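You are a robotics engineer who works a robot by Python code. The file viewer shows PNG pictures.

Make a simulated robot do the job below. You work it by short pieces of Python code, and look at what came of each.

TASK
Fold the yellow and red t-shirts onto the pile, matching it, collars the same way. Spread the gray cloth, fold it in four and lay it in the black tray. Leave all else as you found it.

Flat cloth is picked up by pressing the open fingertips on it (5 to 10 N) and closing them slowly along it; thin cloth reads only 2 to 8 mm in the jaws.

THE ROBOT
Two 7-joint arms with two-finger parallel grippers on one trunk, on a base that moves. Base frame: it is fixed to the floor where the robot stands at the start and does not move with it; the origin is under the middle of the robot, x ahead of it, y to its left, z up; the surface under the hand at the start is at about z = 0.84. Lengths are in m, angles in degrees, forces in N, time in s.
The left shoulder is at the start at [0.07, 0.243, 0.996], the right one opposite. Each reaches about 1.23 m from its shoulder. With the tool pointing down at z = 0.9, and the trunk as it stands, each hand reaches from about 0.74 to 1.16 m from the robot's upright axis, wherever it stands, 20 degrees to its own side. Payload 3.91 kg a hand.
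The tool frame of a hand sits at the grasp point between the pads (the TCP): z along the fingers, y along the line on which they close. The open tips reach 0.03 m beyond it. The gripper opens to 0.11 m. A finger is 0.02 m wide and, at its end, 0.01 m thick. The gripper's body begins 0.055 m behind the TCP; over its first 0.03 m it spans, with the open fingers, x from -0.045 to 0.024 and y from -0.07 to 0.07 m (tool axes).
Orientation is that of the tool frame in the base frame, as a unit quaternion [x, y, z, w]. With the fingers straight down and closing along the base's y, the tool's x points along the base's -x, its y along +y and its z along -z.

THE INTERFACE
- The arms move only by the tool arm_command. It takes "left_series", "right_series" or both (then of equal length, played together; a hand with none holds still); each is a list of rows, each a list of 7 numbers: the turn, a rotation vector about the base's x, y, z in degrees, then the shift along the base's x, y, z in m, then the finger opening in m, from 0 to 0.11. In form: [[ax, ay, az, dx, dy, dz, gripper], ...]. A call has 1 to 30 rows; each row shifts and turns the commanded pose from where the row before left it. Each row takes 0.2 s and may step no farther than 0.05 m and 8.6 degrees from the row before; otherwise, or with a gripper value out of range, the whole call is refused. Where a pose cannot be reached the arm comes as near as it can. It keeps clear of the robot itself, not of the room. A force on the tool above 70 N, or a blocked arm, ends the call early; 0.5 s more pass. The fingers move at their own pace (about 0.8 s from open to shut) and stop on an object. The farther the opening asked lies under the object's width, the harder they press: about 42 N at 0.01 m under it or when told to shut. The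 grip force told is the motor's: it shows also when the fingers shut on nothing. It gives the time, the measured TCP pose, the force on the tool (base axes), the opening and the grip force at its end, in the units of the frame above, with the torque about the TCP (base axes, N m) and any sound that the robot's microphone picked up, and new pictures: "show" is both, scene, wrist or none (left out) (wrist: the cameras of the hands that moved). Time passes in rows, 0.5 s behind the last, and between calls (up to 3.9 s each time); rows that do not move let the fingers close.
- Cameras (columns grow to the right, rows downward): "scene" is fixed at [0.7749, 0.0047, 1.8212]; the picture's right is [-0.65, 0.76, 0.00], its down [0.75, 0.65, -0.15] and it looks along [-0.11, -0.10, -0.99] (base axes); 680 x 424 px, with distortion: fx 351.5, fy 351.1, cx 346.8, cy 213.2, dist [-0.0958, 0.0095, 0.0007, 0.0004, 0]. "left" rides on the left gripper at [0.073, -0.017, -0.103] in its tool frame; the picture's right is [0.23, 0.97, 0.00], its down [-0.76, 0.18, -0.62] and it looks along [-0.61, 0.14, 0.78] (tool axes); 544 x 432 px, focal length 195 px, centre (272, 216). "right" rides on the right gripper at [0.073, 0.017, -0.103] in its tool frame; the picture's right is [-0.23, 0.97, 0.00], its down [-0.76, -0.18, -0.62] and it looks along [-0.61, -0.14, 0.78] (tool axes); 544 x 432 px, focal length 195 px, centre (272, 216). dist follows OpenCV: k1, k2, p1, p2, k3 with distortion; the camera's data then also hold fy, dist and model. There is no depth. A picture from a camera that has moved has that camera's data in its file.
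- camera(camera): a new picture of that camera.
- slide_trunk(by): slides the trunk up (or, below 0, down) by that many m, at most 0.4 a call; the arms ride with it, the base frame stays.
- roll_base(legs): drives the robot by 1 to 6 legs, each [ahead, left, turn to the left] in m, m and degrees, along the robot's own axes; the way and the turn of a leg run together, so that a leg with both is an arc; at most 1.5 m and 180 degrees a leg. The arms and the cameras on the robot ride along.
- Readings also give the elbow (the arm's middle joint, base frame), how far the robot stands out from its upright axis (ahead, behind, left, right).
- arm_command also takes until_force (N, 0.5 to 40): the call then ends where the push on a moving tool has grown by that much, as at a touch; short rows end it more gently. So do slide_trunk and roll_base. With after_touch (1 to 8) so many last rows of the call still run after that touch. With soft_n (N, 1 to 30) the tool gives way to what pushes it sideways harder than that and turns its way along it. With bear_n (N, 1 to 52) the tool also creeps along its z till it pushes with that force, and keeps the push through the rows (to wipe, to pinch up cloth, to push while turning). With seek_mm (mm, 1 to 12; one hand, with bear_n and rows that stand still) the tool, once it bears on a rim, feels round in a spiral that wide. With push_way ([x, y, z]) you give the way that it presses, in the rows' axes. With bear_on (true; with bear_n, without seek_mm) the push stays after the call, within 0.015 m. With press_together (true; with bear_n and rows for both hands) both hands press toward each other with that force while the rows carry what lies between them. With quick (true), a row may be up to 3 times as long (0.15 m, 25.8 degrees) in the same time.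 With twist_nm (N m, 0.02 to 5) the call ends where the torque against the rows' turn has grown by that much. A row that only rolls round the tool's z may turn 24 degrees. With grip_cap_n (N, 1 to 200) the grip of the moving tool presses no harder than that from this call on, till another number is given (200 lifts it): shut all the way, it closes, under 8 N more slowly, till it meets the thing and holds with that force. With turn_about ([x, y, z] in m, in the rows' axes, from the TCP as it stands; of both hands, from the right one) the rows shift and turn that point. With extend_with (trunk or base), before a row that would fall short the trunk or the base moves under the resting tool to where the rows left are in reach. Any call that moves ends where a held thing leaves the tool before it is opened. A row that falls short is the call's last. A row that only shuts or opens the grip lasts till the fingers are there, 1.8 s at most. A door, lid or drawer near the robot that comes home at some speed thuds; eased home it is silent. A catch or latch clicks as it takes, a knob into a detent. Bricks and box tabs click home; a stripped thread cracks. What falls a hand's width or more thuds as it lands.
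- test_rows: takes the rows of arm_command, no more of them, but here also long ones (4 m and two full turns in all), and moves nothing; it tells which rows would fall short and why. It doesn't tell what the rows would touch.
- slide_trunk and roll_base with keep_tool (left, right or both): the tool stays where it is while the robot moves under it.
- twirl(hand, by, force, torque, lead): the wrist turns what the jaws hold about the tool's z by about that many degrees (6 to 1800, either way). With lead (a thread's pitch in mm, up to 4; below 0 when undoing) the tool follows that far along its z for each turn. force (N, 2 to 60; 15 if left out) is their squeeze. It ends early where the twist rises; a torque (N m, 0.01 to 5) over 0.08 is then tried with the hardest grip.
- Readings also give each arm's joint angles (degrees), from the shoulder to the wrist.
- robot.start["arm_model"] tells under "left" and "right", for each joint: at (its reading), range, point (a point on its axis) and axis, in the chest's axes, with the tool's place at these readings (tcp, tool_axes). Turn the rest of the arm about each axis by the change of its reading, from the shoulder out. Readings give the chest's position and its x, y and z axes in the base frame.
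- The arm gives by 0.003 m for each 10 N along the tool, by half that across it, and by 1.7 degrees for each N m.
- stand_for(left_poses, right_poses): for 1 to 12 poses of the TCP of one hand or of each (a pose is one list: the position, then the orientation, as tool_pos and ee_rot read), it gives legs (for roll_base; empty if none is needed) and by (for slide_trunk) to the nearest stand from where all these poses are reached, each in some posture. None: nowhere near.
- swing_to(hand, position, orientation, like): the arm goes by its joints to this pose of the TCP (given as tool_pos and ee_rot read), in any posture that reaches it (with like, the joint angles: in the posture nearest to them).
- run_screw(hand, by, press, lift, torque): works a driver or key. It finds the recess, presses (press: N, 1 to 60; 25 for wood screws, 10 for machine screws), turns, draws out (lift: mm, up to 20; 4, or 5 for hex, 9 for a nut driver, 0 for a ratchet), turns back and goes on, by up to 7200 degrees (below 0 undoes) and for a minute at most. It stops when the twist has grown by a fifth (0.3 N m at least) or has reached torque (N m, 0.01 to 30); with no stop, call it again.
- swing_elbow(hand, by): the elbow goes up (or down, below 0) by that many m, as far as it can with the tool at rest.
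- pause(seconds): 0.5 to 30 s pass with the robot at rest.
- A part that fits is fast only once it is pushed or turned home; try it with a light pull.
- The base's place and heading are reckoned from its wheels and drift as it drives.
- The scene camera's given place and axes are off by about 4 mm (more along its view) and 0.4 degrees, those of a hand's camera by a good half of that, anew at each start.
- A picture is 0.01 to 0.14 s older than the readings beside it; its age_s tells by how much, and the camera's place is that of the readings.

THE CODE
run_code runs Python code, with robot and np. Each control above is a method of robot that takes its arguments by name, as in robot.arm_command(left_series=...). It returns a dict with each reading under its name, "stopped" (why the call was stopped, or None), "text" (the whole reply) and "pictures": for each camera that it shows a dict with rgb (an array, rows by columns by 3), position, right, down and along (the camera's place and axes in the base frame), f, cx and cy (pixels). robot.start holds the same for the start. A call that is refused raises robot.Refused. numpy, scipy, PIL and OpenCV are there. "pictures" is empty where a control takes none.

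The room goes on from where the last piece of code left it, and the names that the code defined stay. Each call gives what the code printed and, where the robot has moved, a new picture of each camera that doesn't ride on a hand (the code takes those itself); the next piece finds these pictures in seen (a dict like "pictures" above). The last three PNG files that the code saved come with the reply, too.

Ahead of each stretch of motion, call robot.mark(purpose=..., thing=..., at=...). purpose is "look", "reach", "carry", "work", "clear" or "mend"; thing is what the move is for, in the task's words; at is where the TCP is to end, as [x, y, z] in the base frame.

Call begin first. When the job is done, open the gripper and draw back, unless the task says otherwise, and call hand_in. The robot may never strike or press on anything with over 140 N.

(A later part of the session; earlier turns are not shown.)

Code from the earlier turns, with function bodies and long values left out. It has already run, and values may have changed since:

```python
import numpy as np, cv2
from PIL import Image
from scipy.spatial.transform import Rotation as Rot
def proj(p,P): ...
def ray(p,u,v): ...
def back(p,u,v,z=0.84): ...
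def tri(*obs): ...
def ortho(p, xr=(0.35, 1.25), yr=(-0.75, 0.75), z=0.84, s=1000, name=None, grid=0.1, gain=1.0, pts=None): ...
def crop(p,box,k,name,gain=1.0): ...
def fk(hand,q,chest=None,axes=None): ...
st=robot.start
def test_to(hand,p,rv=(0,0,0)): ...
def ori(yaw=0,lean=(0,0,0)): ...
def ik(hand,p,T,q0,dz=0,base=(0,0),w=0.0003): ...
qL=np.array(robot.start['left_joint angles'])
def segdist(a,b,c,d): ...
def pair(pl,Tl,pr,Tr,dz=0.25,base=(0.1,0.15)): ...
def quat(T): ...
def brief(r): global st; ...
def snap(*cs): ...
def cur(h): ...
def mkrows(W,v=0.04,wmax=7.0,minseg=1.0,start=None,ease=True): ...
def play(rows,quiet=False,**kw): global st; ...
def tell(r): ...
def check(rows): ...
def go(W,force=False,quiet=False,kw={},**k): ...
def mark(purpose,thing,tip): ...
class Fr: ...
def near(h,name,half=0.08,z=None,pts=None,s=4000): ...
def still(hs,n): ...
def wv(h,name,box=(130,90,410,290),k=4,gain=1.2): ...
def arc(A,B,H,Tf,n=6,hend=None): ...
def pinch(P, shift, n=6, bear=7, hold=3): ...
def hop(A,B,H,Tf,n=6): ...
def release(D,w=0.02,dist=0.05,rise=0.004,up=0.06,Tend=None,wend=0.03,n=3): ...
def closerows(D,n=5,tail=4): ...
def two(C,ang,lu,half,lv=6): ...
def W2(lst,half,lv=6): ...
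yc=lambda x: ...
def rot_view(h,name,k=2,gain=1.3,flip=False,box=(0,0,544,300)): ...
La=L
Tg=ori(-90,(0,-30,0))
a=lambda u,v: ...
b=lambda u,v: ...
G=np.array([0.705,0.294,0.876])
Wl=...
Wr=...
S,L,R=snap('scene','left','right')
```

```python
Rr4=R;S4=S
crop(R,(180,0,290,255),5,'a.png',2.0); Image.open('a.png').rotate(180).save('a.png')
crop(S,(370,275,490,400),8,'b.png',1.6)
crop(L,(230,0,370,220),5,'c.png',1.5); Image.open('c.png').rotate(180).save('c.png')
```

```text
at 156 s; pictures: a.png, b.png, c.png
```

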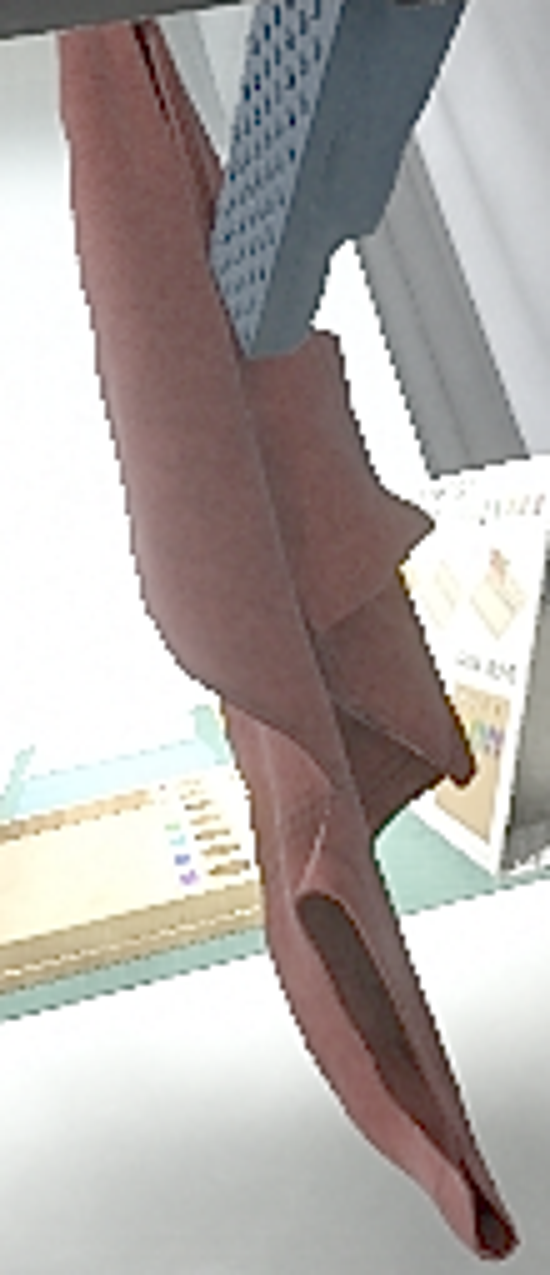

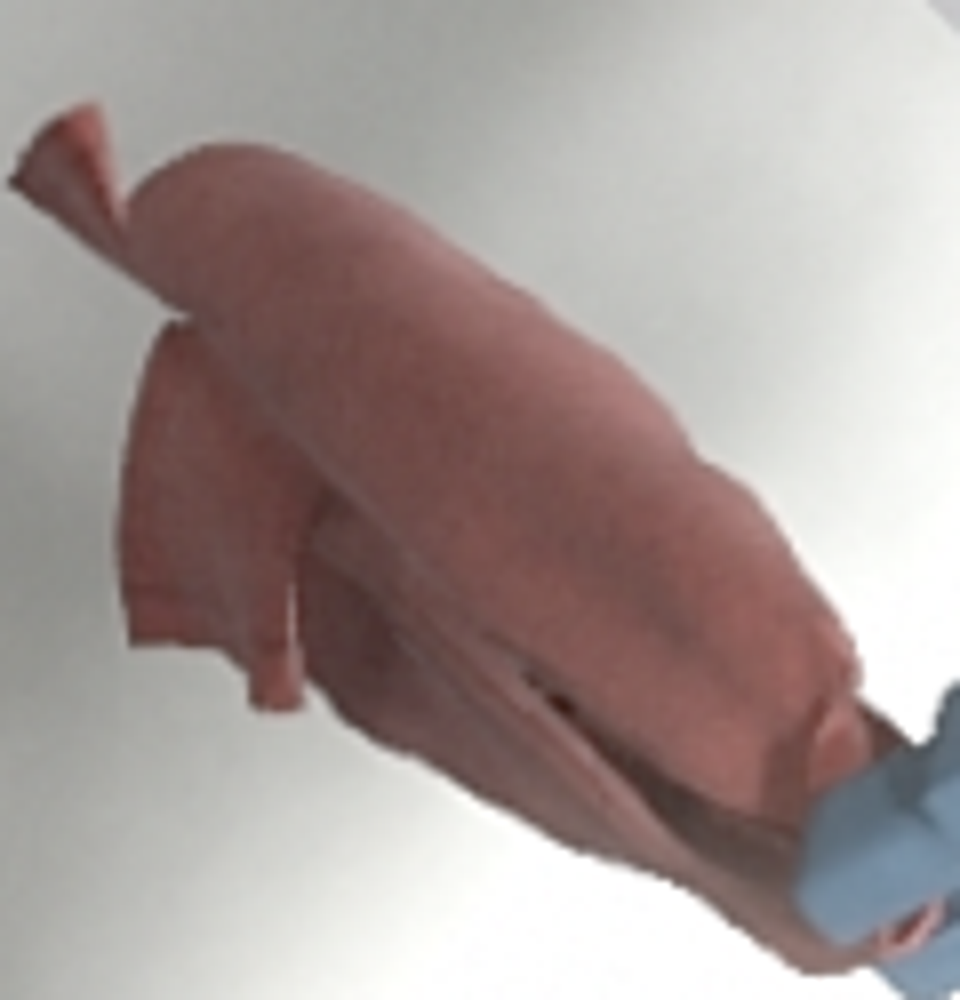

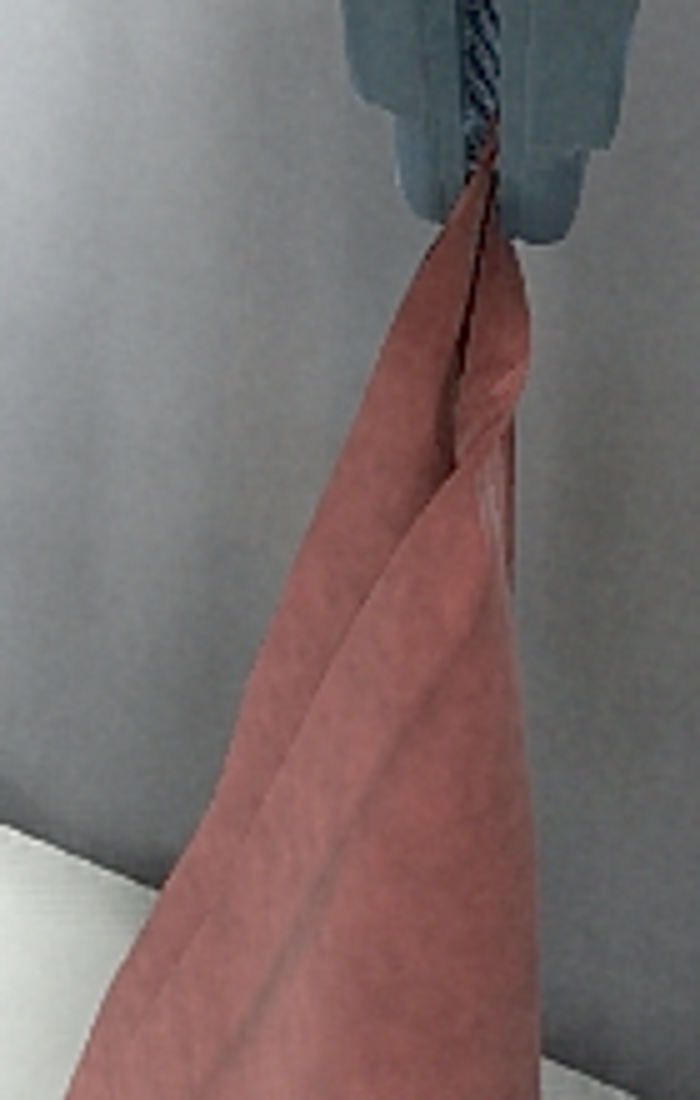

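```python
def lin(h,lst):
    for p,T in lst:
        c=np.array(p)-0.03*T[:,2]
        q,e,el=ik(h,c,T,np.array(st[h+'_joint angles']),0.25,(0.1,0.15)); print(h,np.array(p),T[:,2].round(2),q.round(),round(e,3),el)
lin('left',[([0.82,0.28,1.42],ori(90,(0,-30,0))),([0.85,0.33,1.42],ori(100,(0,-15,0))),([0.85,0.33,1.42],ori(110,(10,-25,0))),([0.85,0.33,1.42],ori(90,(0,0,0)))])
for W in ([([0.85,0.32,1.42],ori(95,(0,-25,0)),None)],[([0.85,0.32,1.42],ori(120,(0,-25,0)),None)]):
    print(check(mkrows({'left':W})))
```

```text
left [0.82 0.28 1.42] [ 0.5   0.   -0.87] [125.  42. -90. 110.  94. -92. 158.] 0.0 [0.526 0.728 1.484]
left [0.85 0.33 1.42] [ 0.26  0.   -0.97] [128.  42. -98.  99. 108. -95. 157.] 0.0 [0.517 0.726 1.501]
left [0.85 0.33 1.42] [ 0.42  0.17 -0.89] [130.  41. -99. 104.  96. -97. 170.] 0.0 [0.514 0.718 1.513]
left [0.85 0.33 1.42] [ 0.  0. -1.] [ 129.   38. -102.   91.  121. -102.  143.] 0.0 [0.531 0.696 1.518]
True
True
at 160 s; pictures: scene
```

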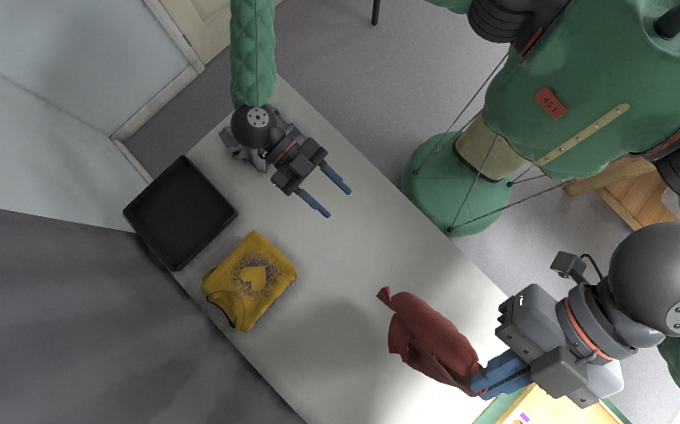

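```python
mark('work','red t-shirt',[0.85,0.32,1.42])
go({'left':[([0.85,0.32,1.42],ori(100,(0,-20,0)),None)],'right':[([0.68,0.0,1.14],ori(90,(72,0,0)),None)]},v=0.03,wmax=6)
robot.pause(seconds=1.0)
S,L,R=snap('scene','left','right')
rot_view('right','or.png',flip=True,gain=1.8,k=3,box=(100,0,400,280));rot_view('left','ol.png',flip=True,gain=1.6)
crop(S,(310,230,490,424),4,'o.png',1.3)
```

```text
stopped: None t 165.4 []
  left tip [0.849 0.321 1.421] z [ 0.34  0.   -0.94] F [-0.5, 0.6, -0.5] w 0.0027 g 19.2 q [ 118.   43.  -83.  103.   98. -101.  161.]
  right tip [ 0.681 -0.001  1.14 ] z [-0.    0.95 -0.31] F [-0.5, 0.8, 0.6] w 0.0511 g 0.1 q [ 87.  73. -90. 129. 149. -37. -69.]
at 167 s; pictures: scene, or.png, ol.png, o.png
```

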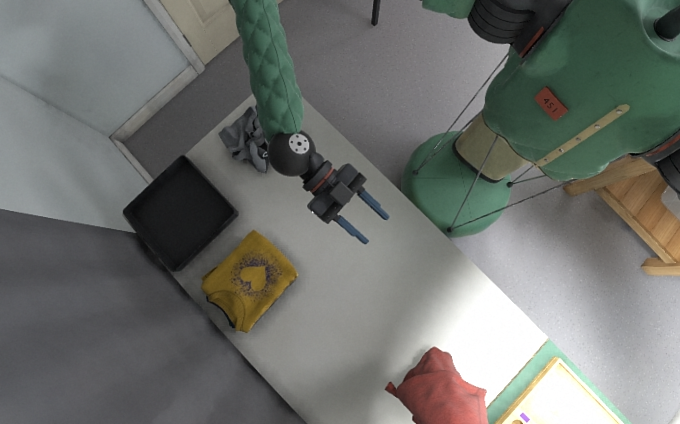

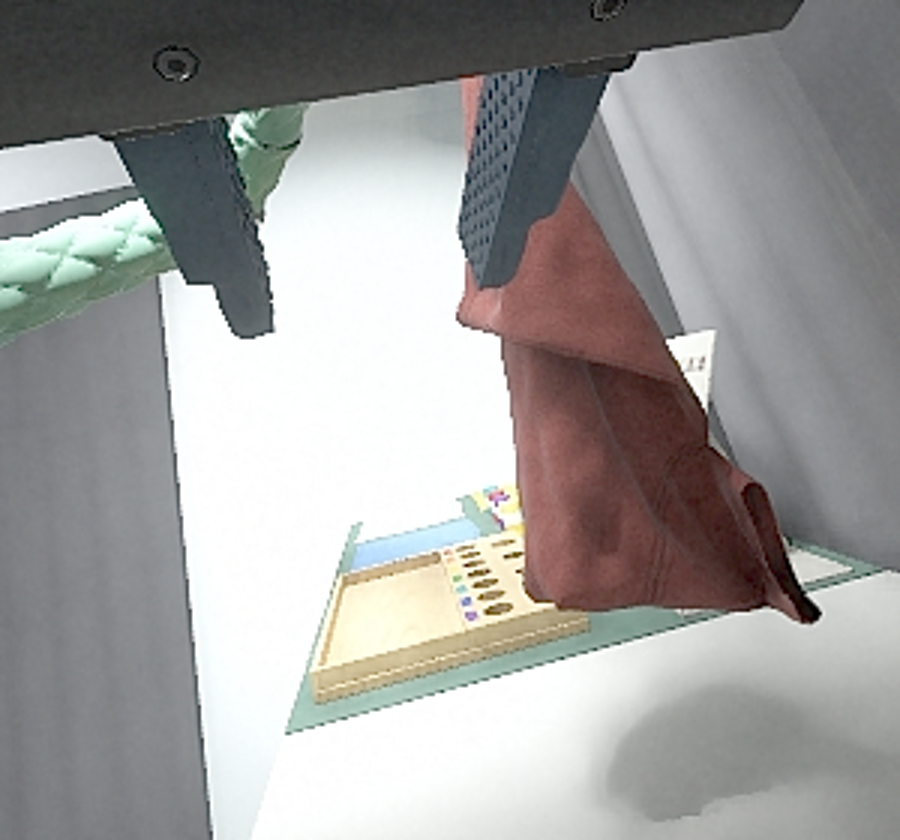

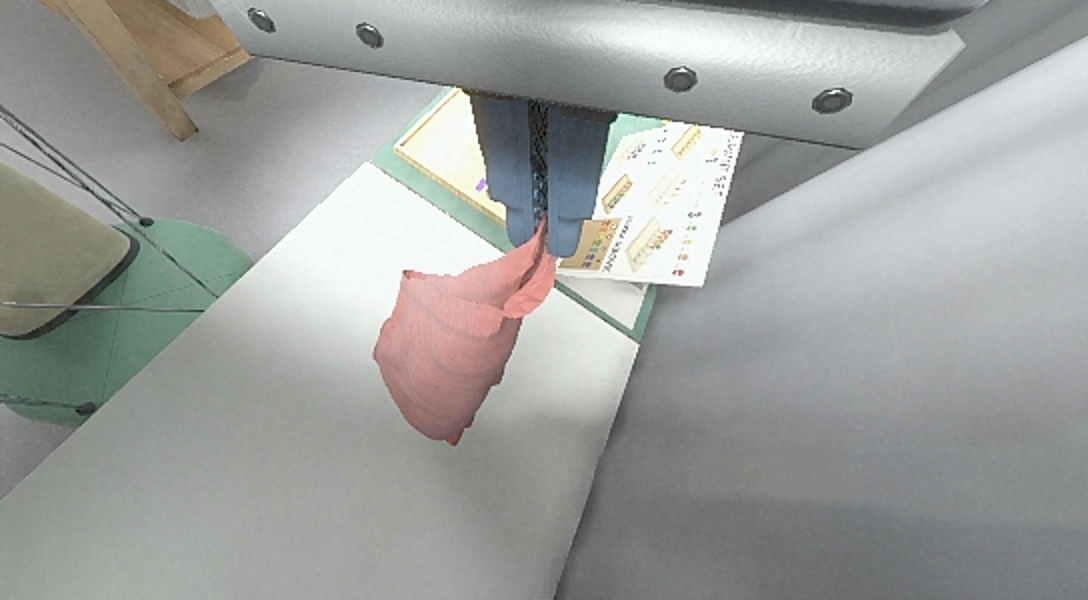

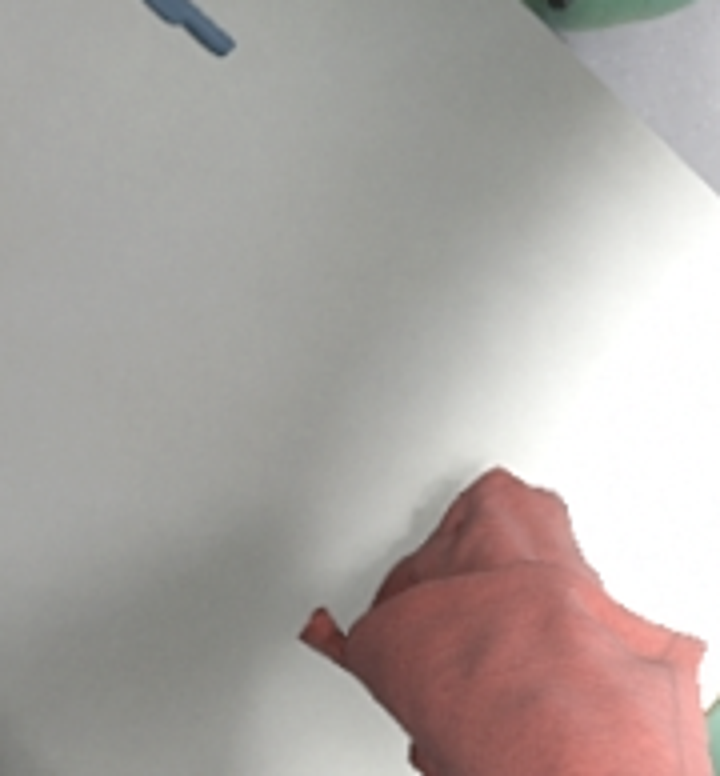

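```python
print(tri((S,485.75,391.25),(L,342.5,164),(R,247.3,174)))
print(tri((S,485.75,391.25),(L,342.5,164)))
print(tri((S,485.75,391.25),(R,247.3,174)))
S,L,R=snap('scene','left','right')
crop(S,(440,350,510,424),10,'a.png',0.9)
crop(L,(280,110,370,190),10,'b.png',0.9)
crop(R,(200,140,280,210),10,'c.png',1.5)
```

```text
(array([0.78 , 0.344, 1.165]), [array([ 0.4, -3.1]), array([-1. ,  1.8]), array([-2. ,  0.7])])
(array([0.784, 0.335, 1.189]), [array([ 0.2, -0.1]), array([-0.1, -0.2])])
(array([0.78 , 0.349, 1.164]), [array([ 2. , -1.5]), array([-1.8,  0.3])])
at 167 s; pictures: a.png, b.png, c.png
```

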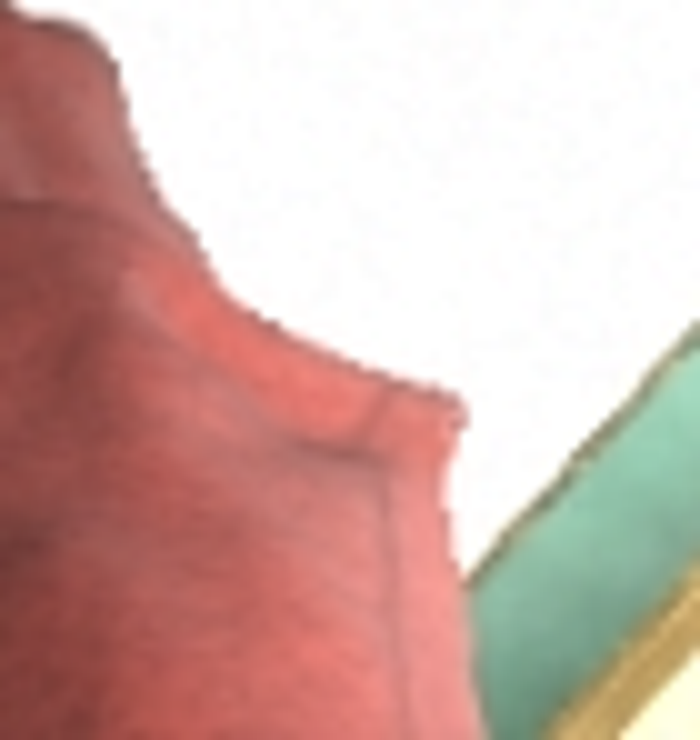

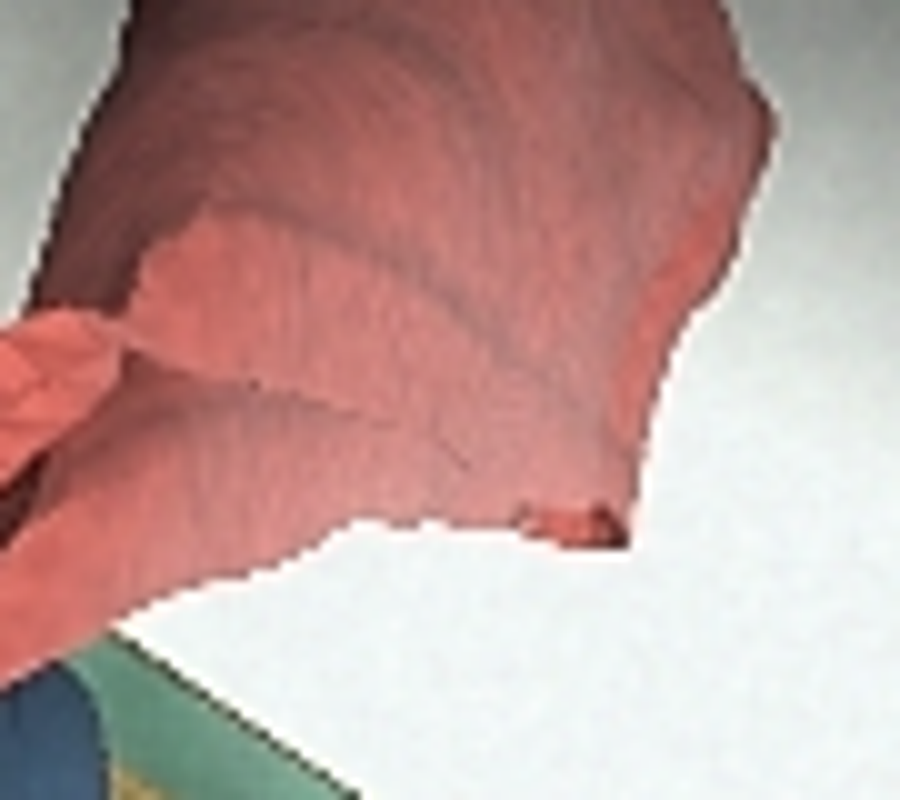

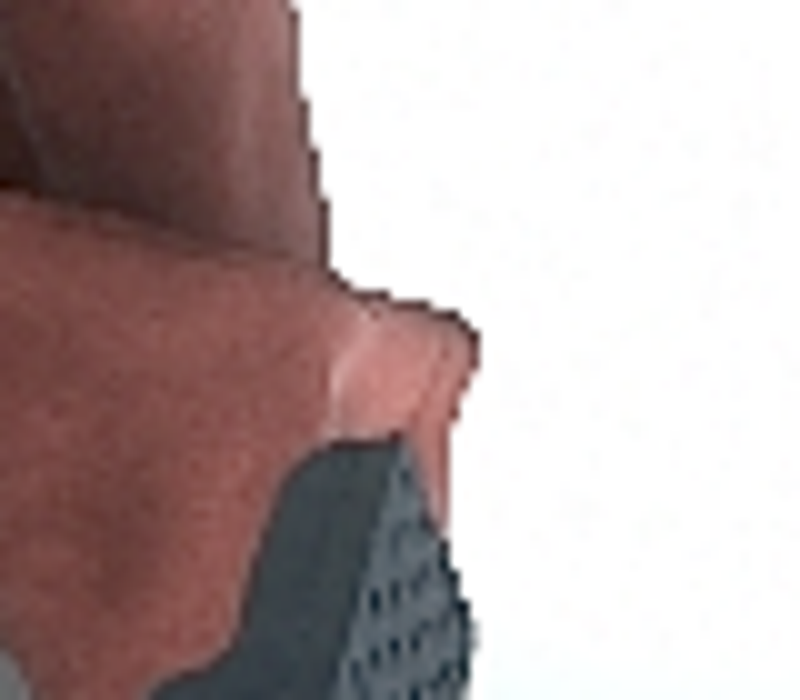

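```python
print('seam',tri((S,462,379),(L,347,146),(R,236,169)), tri((S,462,379),(R,234,168)))
def tst(W,**k):
    rows=mkrows(W,**k); N=len(next(iter(rows.values())))
    return check(rows)
for yaw in (135,150,165):
    for p,ln in (([0.85,0.32,1.42],(0,-20,0)),([0.90,0.38,1.42],(0,-15,0))):
        print(yaw,p,tst({'left':[(p,ori(yaw,ln),None)]}))
def aim(az,el,roll=0):
    # fingers toward azimuth az, el degrees below level; roll 0: jaws close level, camera below
    return Rot.from_euler('z',az,degrees=True).as_matrix()@ori(0,(0,-(90-el),0))@Rot.from_euler('z',roll,degrees=True).as_matrix()
for az,el in ((30,20),(0,20),(-20,20),(-40,30),(-60,50)):
    lin('right',[([0.78,0.345,1.165],aim(az,el))])
```

```text
seam (array([0.792, 0.311, 1.143]), [array([ 2.5, -0.7]), array([-0.5, -1.6]), array([-0.9,  0. ])]) (array([0.795, 0.31 , 1.14 ]), [array([ 0.6, -0.4]), array([-0.6,  0.1])])
TEST: left hand would fall short: row 8 (row 8: joint 3, 7 at its end (1 is at the shoulder); short by 0.002 m and 3.0 degrees; another posture of the arm reaches the last pose; with extend_with the robot looks for a place from which the rows are in reach)
135 [0.85, 0.32, 1.42] False
135 [0.9, 0.38, 1.42] True
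TEST: left hand would fall short: row 7, 8, 9 (row 7: joint 3, 7 at its end (1 is at the shoulder); short by 0.001 m and 5.0 degrees; another posture of the arm reaches the last pose; with extend_with the robot looks for a place from which the rows are in reach)
150 [0.85, 0.32, 1.42] False
TEST: left hand would fall short: row 8, 9 (row 8: joint 3, 7 at its end (1 is at the shoulder); short by 0.007 m and 5.0 degrees; another posture of the arm reaches the last pose; with extend_with the robot looks for a place from which the rows are in reach)
150 [0.9, 0.38, 1.42] False
TEST: left hand would fall short: row 7, 8, 9, 10, 11 (row 7: joint 3, 7 at its end (1 is at the shoulder); short by 0.001 m and 7.0 degrees; another posture of the arm reaches the last pose; with extend_with the robot looks for a place from which the rows are in reach)
165 [0.85, 0.32, 1.42] False
TEST: left hand would fall short: row 7, 8, 9, 10, 11 (row 7: joint 3, 7 at its end (1 is at the shoulder); short by 0.002 m and 3.0 degrees; another posture of the arm reaches the last pose; with extend_with the robot looks for a place from which the rows are in reach)
165 [0.9, 0.38, 1.42] False
right [0.78  0.345 1.165] [ 0.81  0.47 -0.34] [ 146.   -3. -146.  125.  163.   43.   -2.] 0.018 [ 0.506 -0.041  1.669]
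right [0.78  0.345 1.165] [ 0.94  0.   -0.34] [  42.   -9.  -53.  119.  152.  106. -140.] 0.0 [0.549 0.018 0.862]
right [0.78  0.345 1.165] [ 0.88 -0.32 -0.34] [  38.  -18.  -52.  111.  129.  111. -141.] 0.0 [0.506 0.103 0.857]
right [0.78  0.345 1.165] [ 0.66 -0.56 -0.5 ] [  36.  -22.  -47.  105.  119.  114. -136.] 0.033 [0.486 0.135 0.858]
right [0.78  0.345 1.165] [ 0.32 -0.56 -0.77] [  35.  -22.  -40.  104.  126.  114. -120.] 0.089 [0.482 0.132 0.853]
at 167 s; pictures: scene
```

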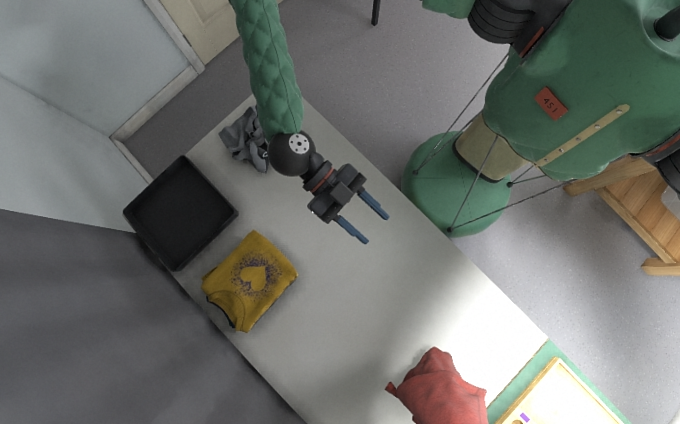

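```python
A0=cur('left')[0]; B0=np.array([0.781,0.344,1.168])
A1=np.array([0.89,0.35,1.42]); B1=A1+Rot.from_euler('z',30,degrees=True).apply(B0-A0); print(B1)
Tg=aim(-30,48)
pre=B1-0.075*Tg[:,2]
q,e,el=ik('right',B1-0.02*Tg[:,2],Tg,qL,0.25,(0.1,0.15)); print(q.round(),e,el)
W={'left':[([0.87,0.335,1.42],ori(115,(0,-19,0)),None),([0.885,0.348,1.42],ori(127,(0,-17,0)),None),(A1,ori(130,(0,-17,0)),None)],
   'right':[([0.68,0.10,1.15],aim(60,50),0.05),([0.72,0.25,1.20],aim(10,55),0.05),(pre,Tg,0.05)]}
rows=mkrows(W,v=0.035); print(len(rows['left_series']))
if check(rows):
    mark('reach','red t-shirt',B1); play(rows)
    robot.pause(seconds=1.0)
    S,L,R=snap('scene','left','right')
    rot_view('right','or.png',flip=True,gain=1.5,k=3,box=(100,0,444,280));rot_view('left','ol.png',flip=True,gain=1.0)
```

```text
[0.819 0.336 1.167]
[ 117.    1. -108.  100.   80.  -93.  125.] 9.66924014110081e-07 [ 0.663 -0.068  1.48 ]
22
stopped: None t 172.4 []
  left tip [0.89  0.35  1.419] z [ 0.29 -0.   -0.96] F [-0.6, 0.3, -0.2] w 0.0027 g 19.8 q [ 152.   32. -135.   96.  127.  -72.  174.]
  right tip [0.776 0.361 1.222] z [ 0.58 -0.33 -0.74] F [0.0, -0.4, 0.3] w 0.0511 g 0.1 q [ 128.   -2. -109.  102.   90.  -90.  127.]
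at 173 s; pictures: scene, or.png, ol.png
```

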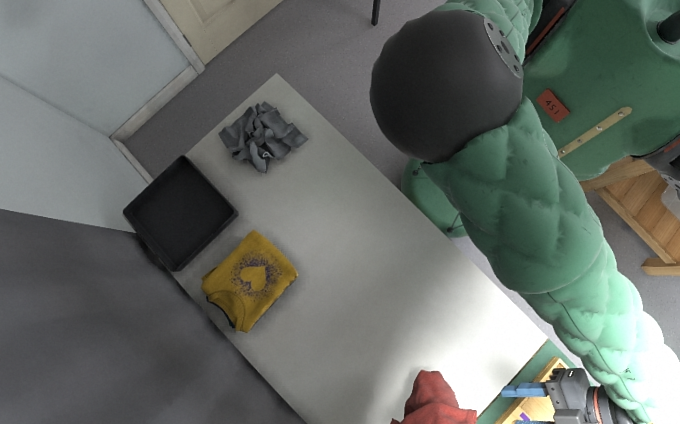

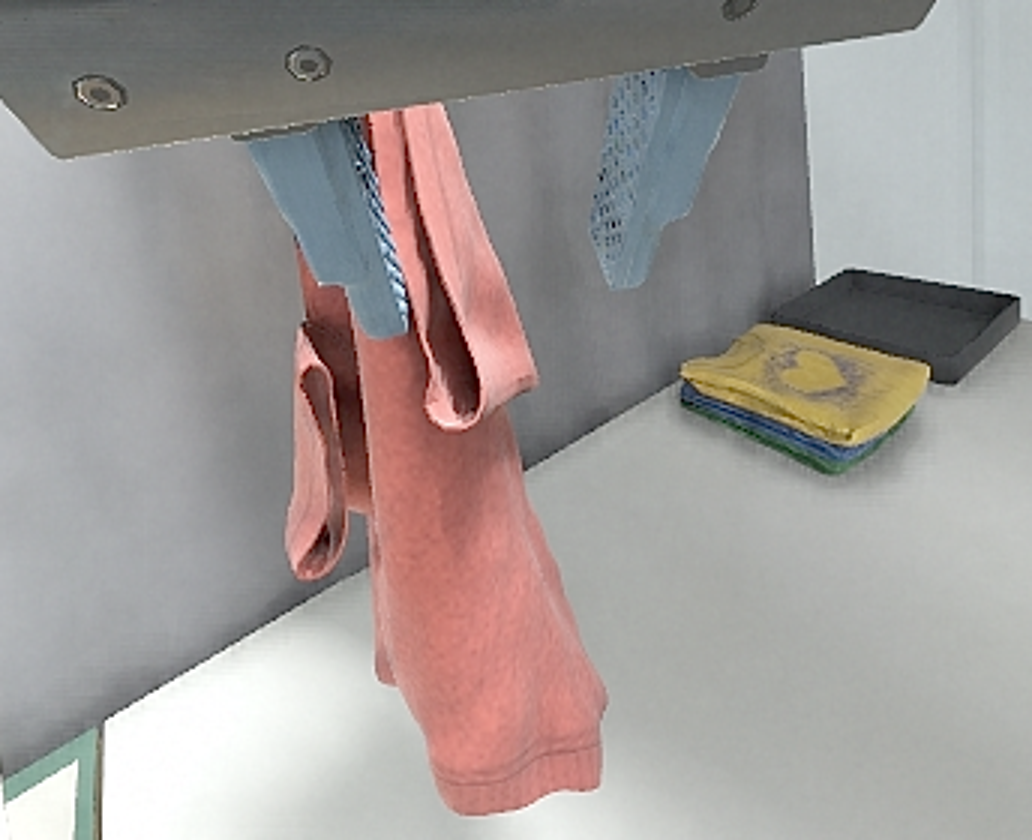

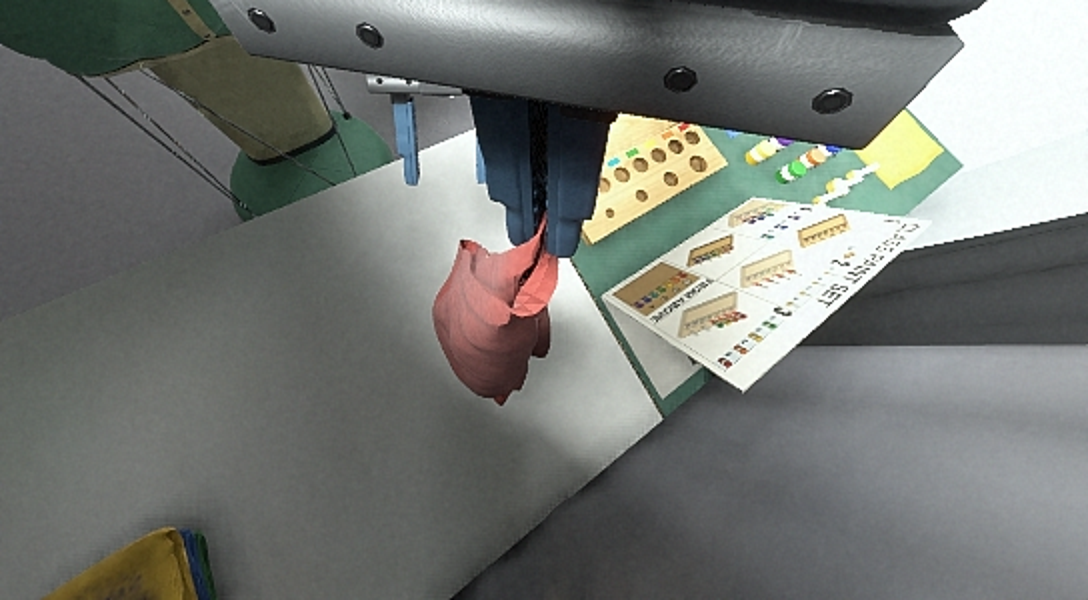

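```python
X,e=tri((L,311,179.5),(R,292.3,138.5)); print(X,e, proj(S,X))
print(tri((L,311,179.5),(R,292.3,138.5),(S,476.5,412)))
print('seam',tri((L,327,143),(R,265,153)))
p,T=cur('right'); print('in tool',T.T@(X-p))
crop(S,(440,384,500,424),12,'a.png',0.9)
```

```text
[0.824 0.357 1.161] [array([-2.2,  0.2]), array([-4.2,  1. ])] [475.763 410.98 ]
(array([0.824, 0.358, 1.162]), [array([-2.4,  0.4]), array([-3.6,  1.5]), array([-0.4, -0.6])])
seam (array([0.863, 0.293, 1.134]), [array([-0.7,  0. ]), array([-1. ,  0.2])])
in tool [0.008 0.02  0.074]
at 173 s; pictures: a.png
```

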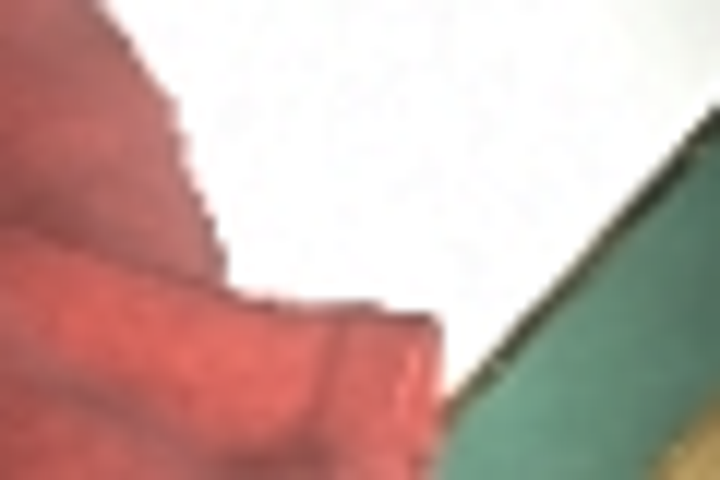

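```python
p,T=cur('right')
G=p+T@np.array([-0.006,0.019,0.092])
mark('reach','red t-shirt',G)
go({'right':[(p+T@np.array([-0.005,0.021,0.05]),None,None),(G,None,None)]},v=0.02,quiet=True)
r=play({'right_series':[[0,0,0,0,0,0,w] for w in (0.035,0.02,0.0,0.0,0.0,0.0)]})
S,L,R=snap('scene','left','right')
rot_view('right','or.png',flip=True,gain=1.3,k=4,box=(160,60,380,260))
```

```text
stopped: None t 182.9 []
  left tip [0.89  0.351 1.419] z [ 0.29 -0.   -0.96] F [-0.6, 0.0, -0.2] w 0.0027 g 19.7 q [ 152.   32. -135.   96.  127.  -72.  173.]
  right tip [0.842 0.345 1.157] z [ 0.58 -0.33 -0.74] F [0.3, -0.5, 0.2] w 0.0035 g 15.0 q [ 123.   -2. -114.   98.   85.  -86.  125.]
at 183 s; pictures: scene, or.png
```

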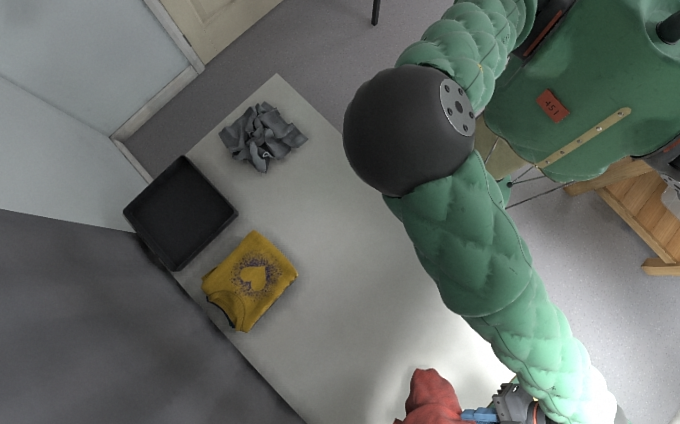

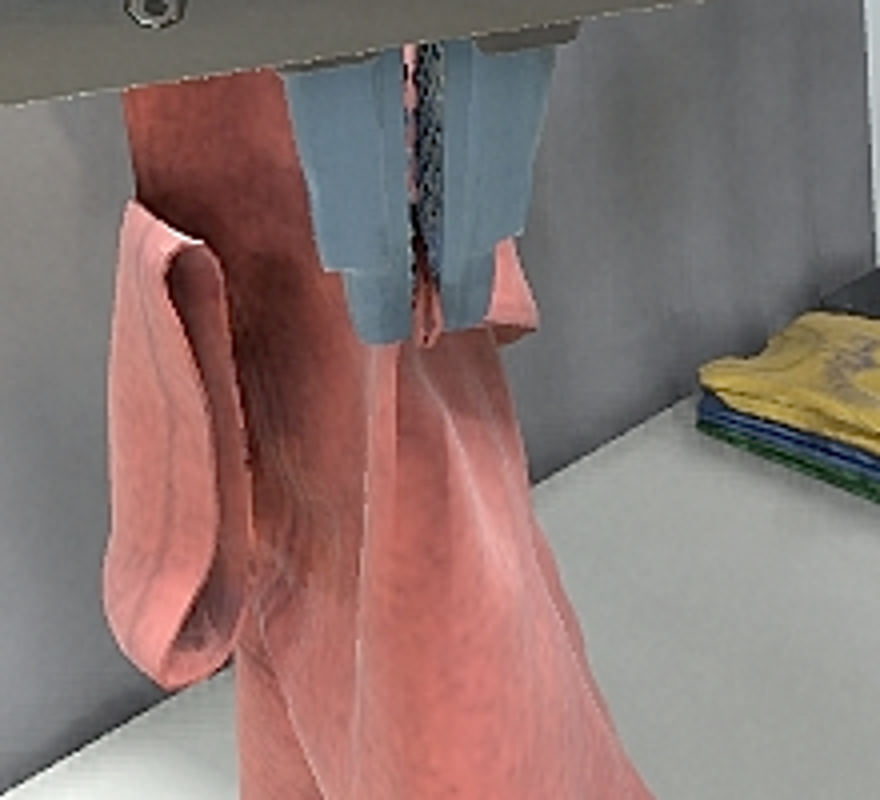

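```python
W={'left':[([0.87,0.34,1.40],ori(112,(0,-15,0)),None),([0.81,0.32,1.37],ori(92,(0,-12,0)),None),([0.73,0.305,1.35],ori(75,(0,-10,0)),None)],
   'right':[([0.77,0.26,1.20],aim(15,58),None),([0.735,0.13,1.27],aim(55,70),None),([0.715,0.03,1.35],ori(80,(5,-10,0)),None)]}
mark('work','red t-shirt',[0.715,0.03,1.35])
go(W,v=0.035)
S,L,R=snap('scene','left','right')
rot_view('right','or.png',flip=True,gain=1.3);rot_view('left','ol.png',flip=True,gain=1.3)
```

```text
stopped: None t 187.8 []
  left tip [0.73  0.304 1.351] z [ 0.18 -0.   -0.98] F [-0.8, -0.2, 0.2] w 0.0031 g 19.6 q [ 147.   42. -120.  117.  122.  -80.  138.]
  right tip [0.714 0.03  1.35 ] z [ 0.18  0.09 -0.98] F [0.2, 1.2, -1.0] w 0.0035 g 14.3 q [128.  45. -96. 118. 115. -88.  -7.]
at 188 s; pictures: scene, or.png, ol.png
```

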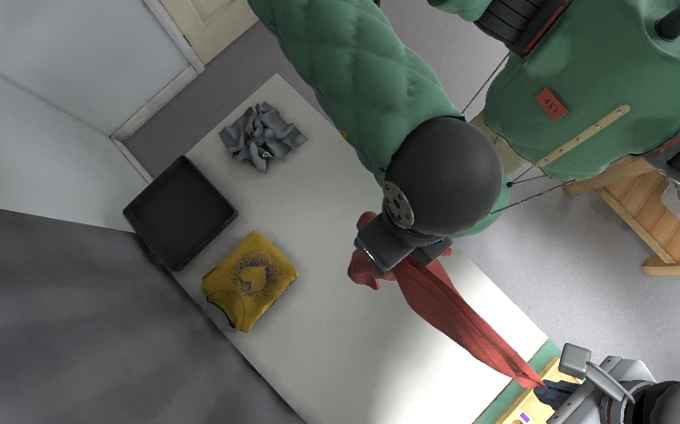

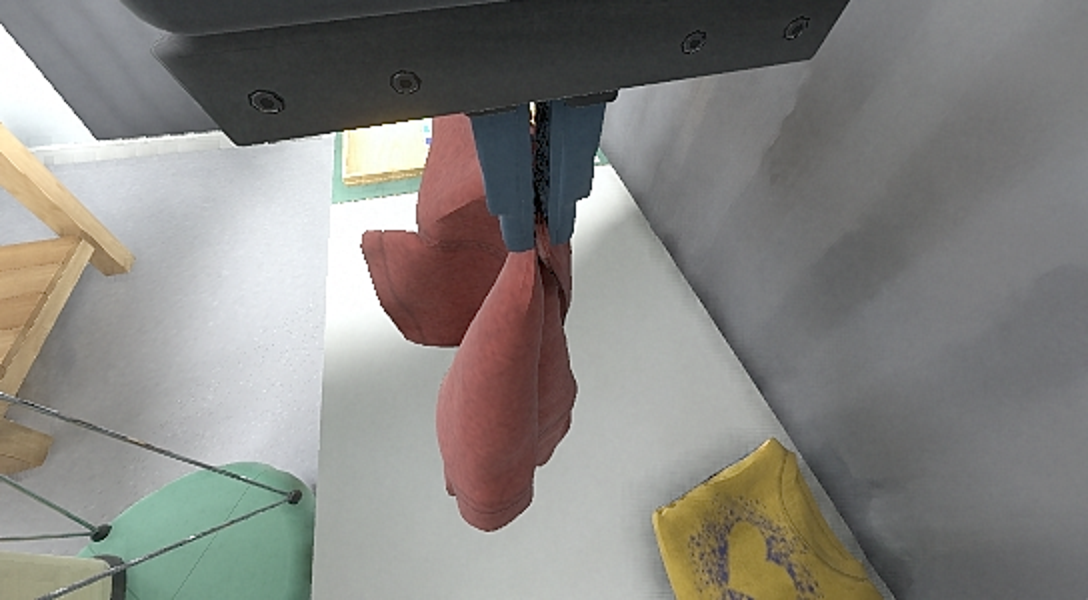

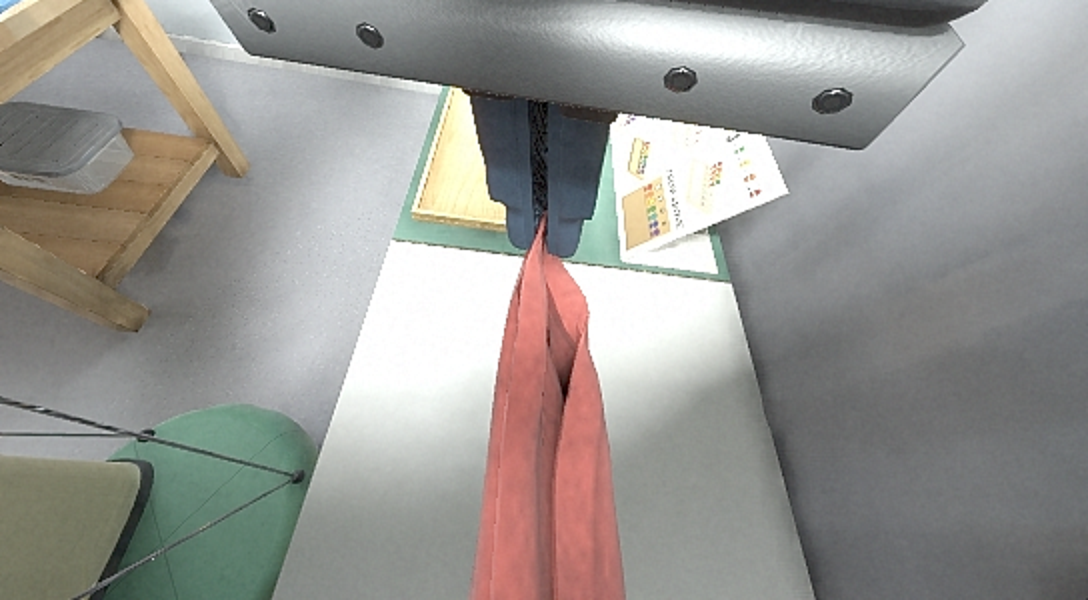

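```python
def hem2(x,z,half,yc=0.17,lu=0,ang=-4,yl=78,yr=86):
    F=Fr((0,0),ang); C=np.array([x,yc,z])
    return (C+F.v*half,ori(yl,(0,lu,0)),None),(C-F.v*half,ori(yr,(0,lu,0)),None)
def WW(lst): return {'left':[a[0] for a in lst],'right':[a[1] for a in lst]}
go(WW([hem2(0.60,1.35,0.148,lu=0)]),v=0.03)
r=robot.pause(seconds=0.6); print(r['text'][:600])
S,L,R=snap('scene','left','right')
rot_view('right','or.png',flip=True,gain=1.3);rot_view('left','ol.png',flip=True,gain=1.3)
crop(S,(380,150,620,390),4,'o.png',1.2)
```

```text
stopped: None t 193.3 []
  left tip [0.611 0.318 1.35 ] z [-0. -0. -1.] F [-0.6, -2.5, 0.2] w 0.0031 g 20.1 q [ 151.   47. -118.  125.  133.  -86.  144.]
  right tip [0.59  0.023 1.35 ] z [-0. -0. -1.] F [0.0, 2.5, -1.2] w 0.0035 g 14.6 q [132.  46. -93. 126. 129. -95.  -6.]
clock: 193.9
left_tool_pos: [0.6105, 0.3174, 1.3801]
left_ee_rot: [-0.629, 0.778, 0.001, -0.002]
left_ft_force: [-0.7, -2.0, 0.3]
left_mean force: [-0.67, -2.05, 0.31]
left_ft_torque: [-0.1, -0.1, 0.03]
left_gripper_width: 0.0031
left_grip_force: 19.9
left_joint angles: [151.3, 47.0, -118.0, 125.2, 133.4, -86.1, 144.3]
left_elbow: [0.376, 0.765, 1.582]
right_tool_pos: [0.5898, 0.0237, 1.3804]
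right_ee_rot: [-0.683, 0.731, -0.001, -0.002]
right_ft_force: [0.2, 2.4, -1.1]
right_mean force: [0.24, 2.3, -1.09]
right_ft_torque: [-0.01, -0.01, -0.02]
right_gripper_width: 0.0035
right_grip_force: 13.
at 194 s; pictures: scene, or.png, ol.png, o.png
```

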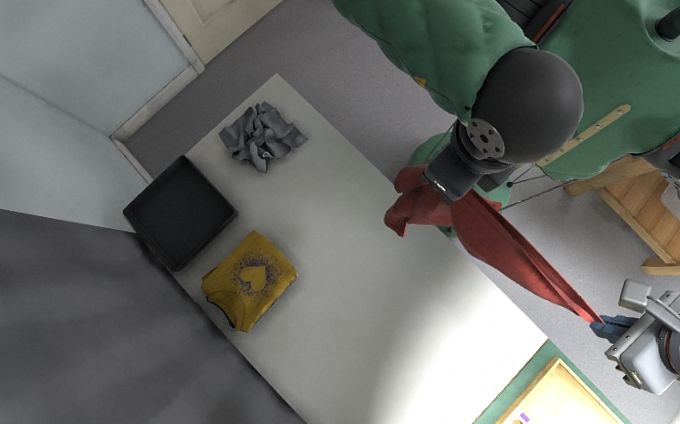

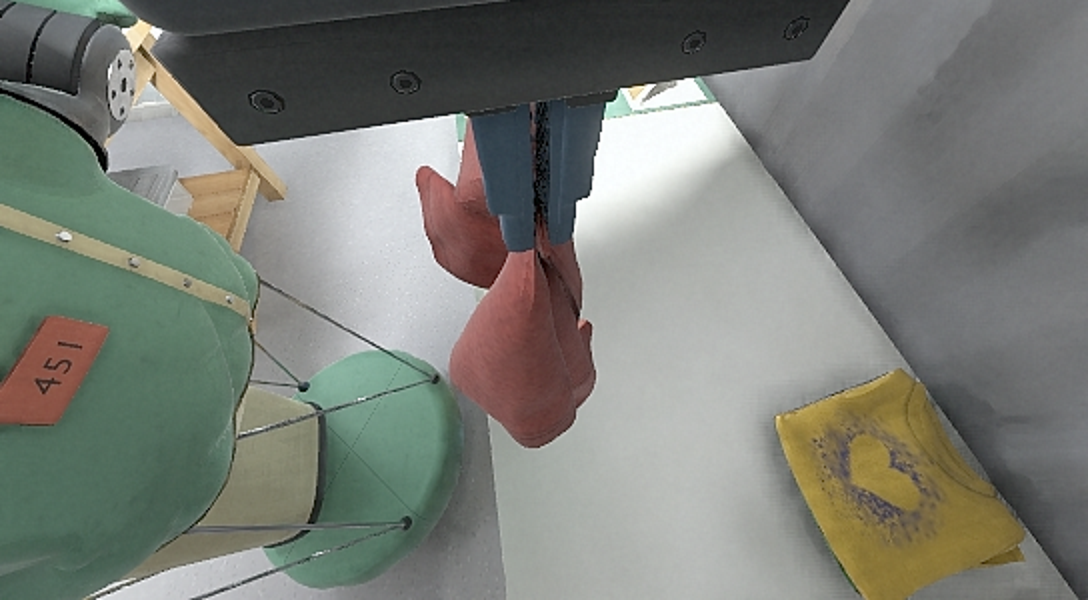

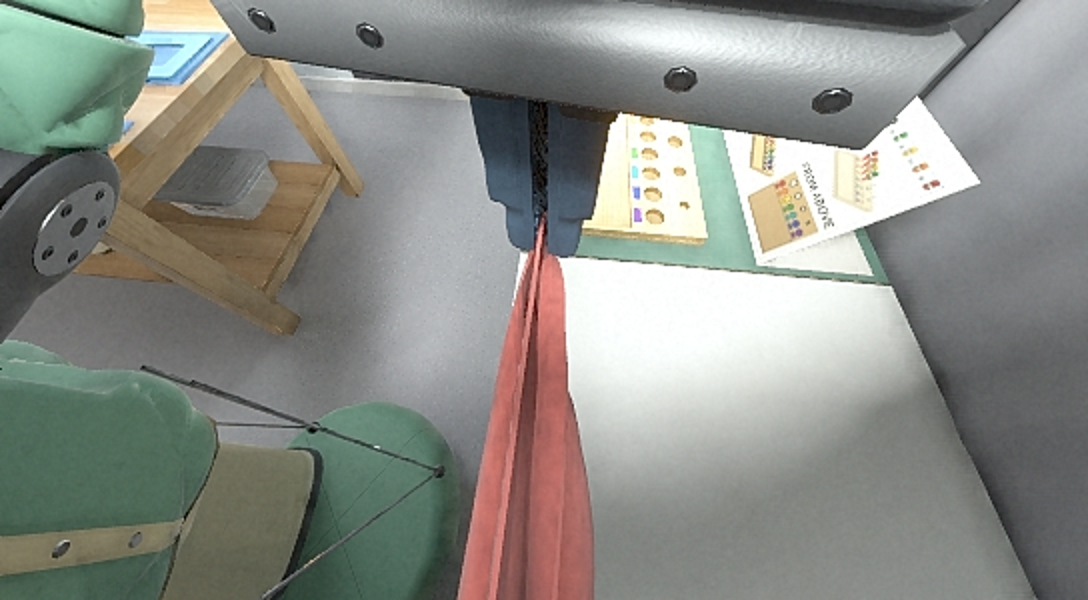

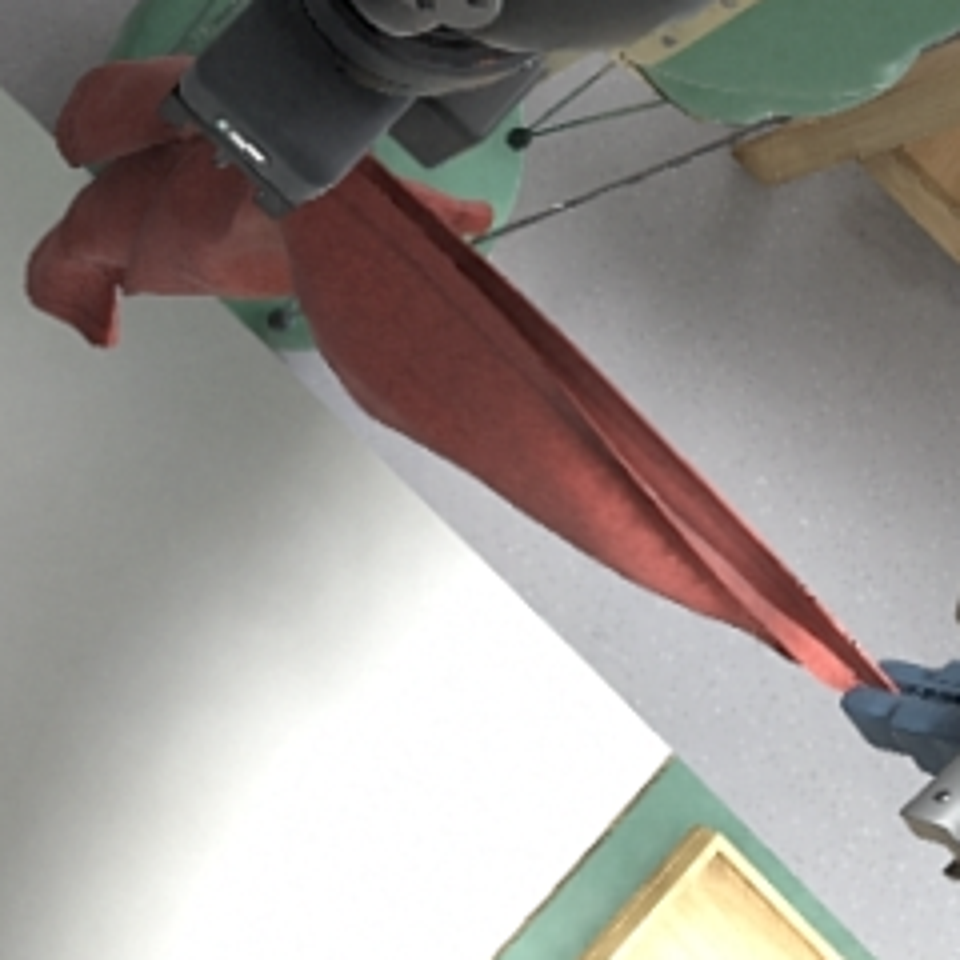

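```python
mark('work','red t-shirt',[0.62,0.02,1.35])
seq=[(0.09,0.03),(-0.08,-0.04),(0.10,0.04),(-0.10,-0.04),(0.08,0.03),(-0.07,-0.02)]
rl=[[0,0,0,a,-0.003 if i==0 else 0,b,0.0] for i,(a,b) in enumerate(seq)]+[[0,0,0,0,0,0,0.0]]*6
rr=[[0,0,0,a,0.003 if i==0 else 0,b,0.0] for i,(a,b) in enumerate(seq)]+[[0,0,0,0,0,0,0.0]]*6
r=play({'left_series':rl,'right_series':rr},quick=True)
S,L,R=snap('scene','left','right')
rot_view('right','or.png',flip=True,gain=1.3);rot_view('left','ol.png',flip=True,gain=1.3)
crop(S,(360,150,600,390),4,'o.png',1.2)
```

```text
stopped: None t 197.2 []
  left tip [0.631 0.315 1.35 ] z [-0.01 -0.   -1.  ] F [-0.6, -0.9, -0.1] w 0.0031 g 20.0 q [ 150.   46. -119.  123.  133.  -86.  143.]
  right tip [0.61  0.026 1.35 ] z [-0. -0. -1.] F [0.2, 1.3, -0.7] w 0.0035 g 14.4 q [131.  46. -94. 124. 128. -95.  -7.]
at 198 s; pictures: scene, or.png, ol.png, o.png
```

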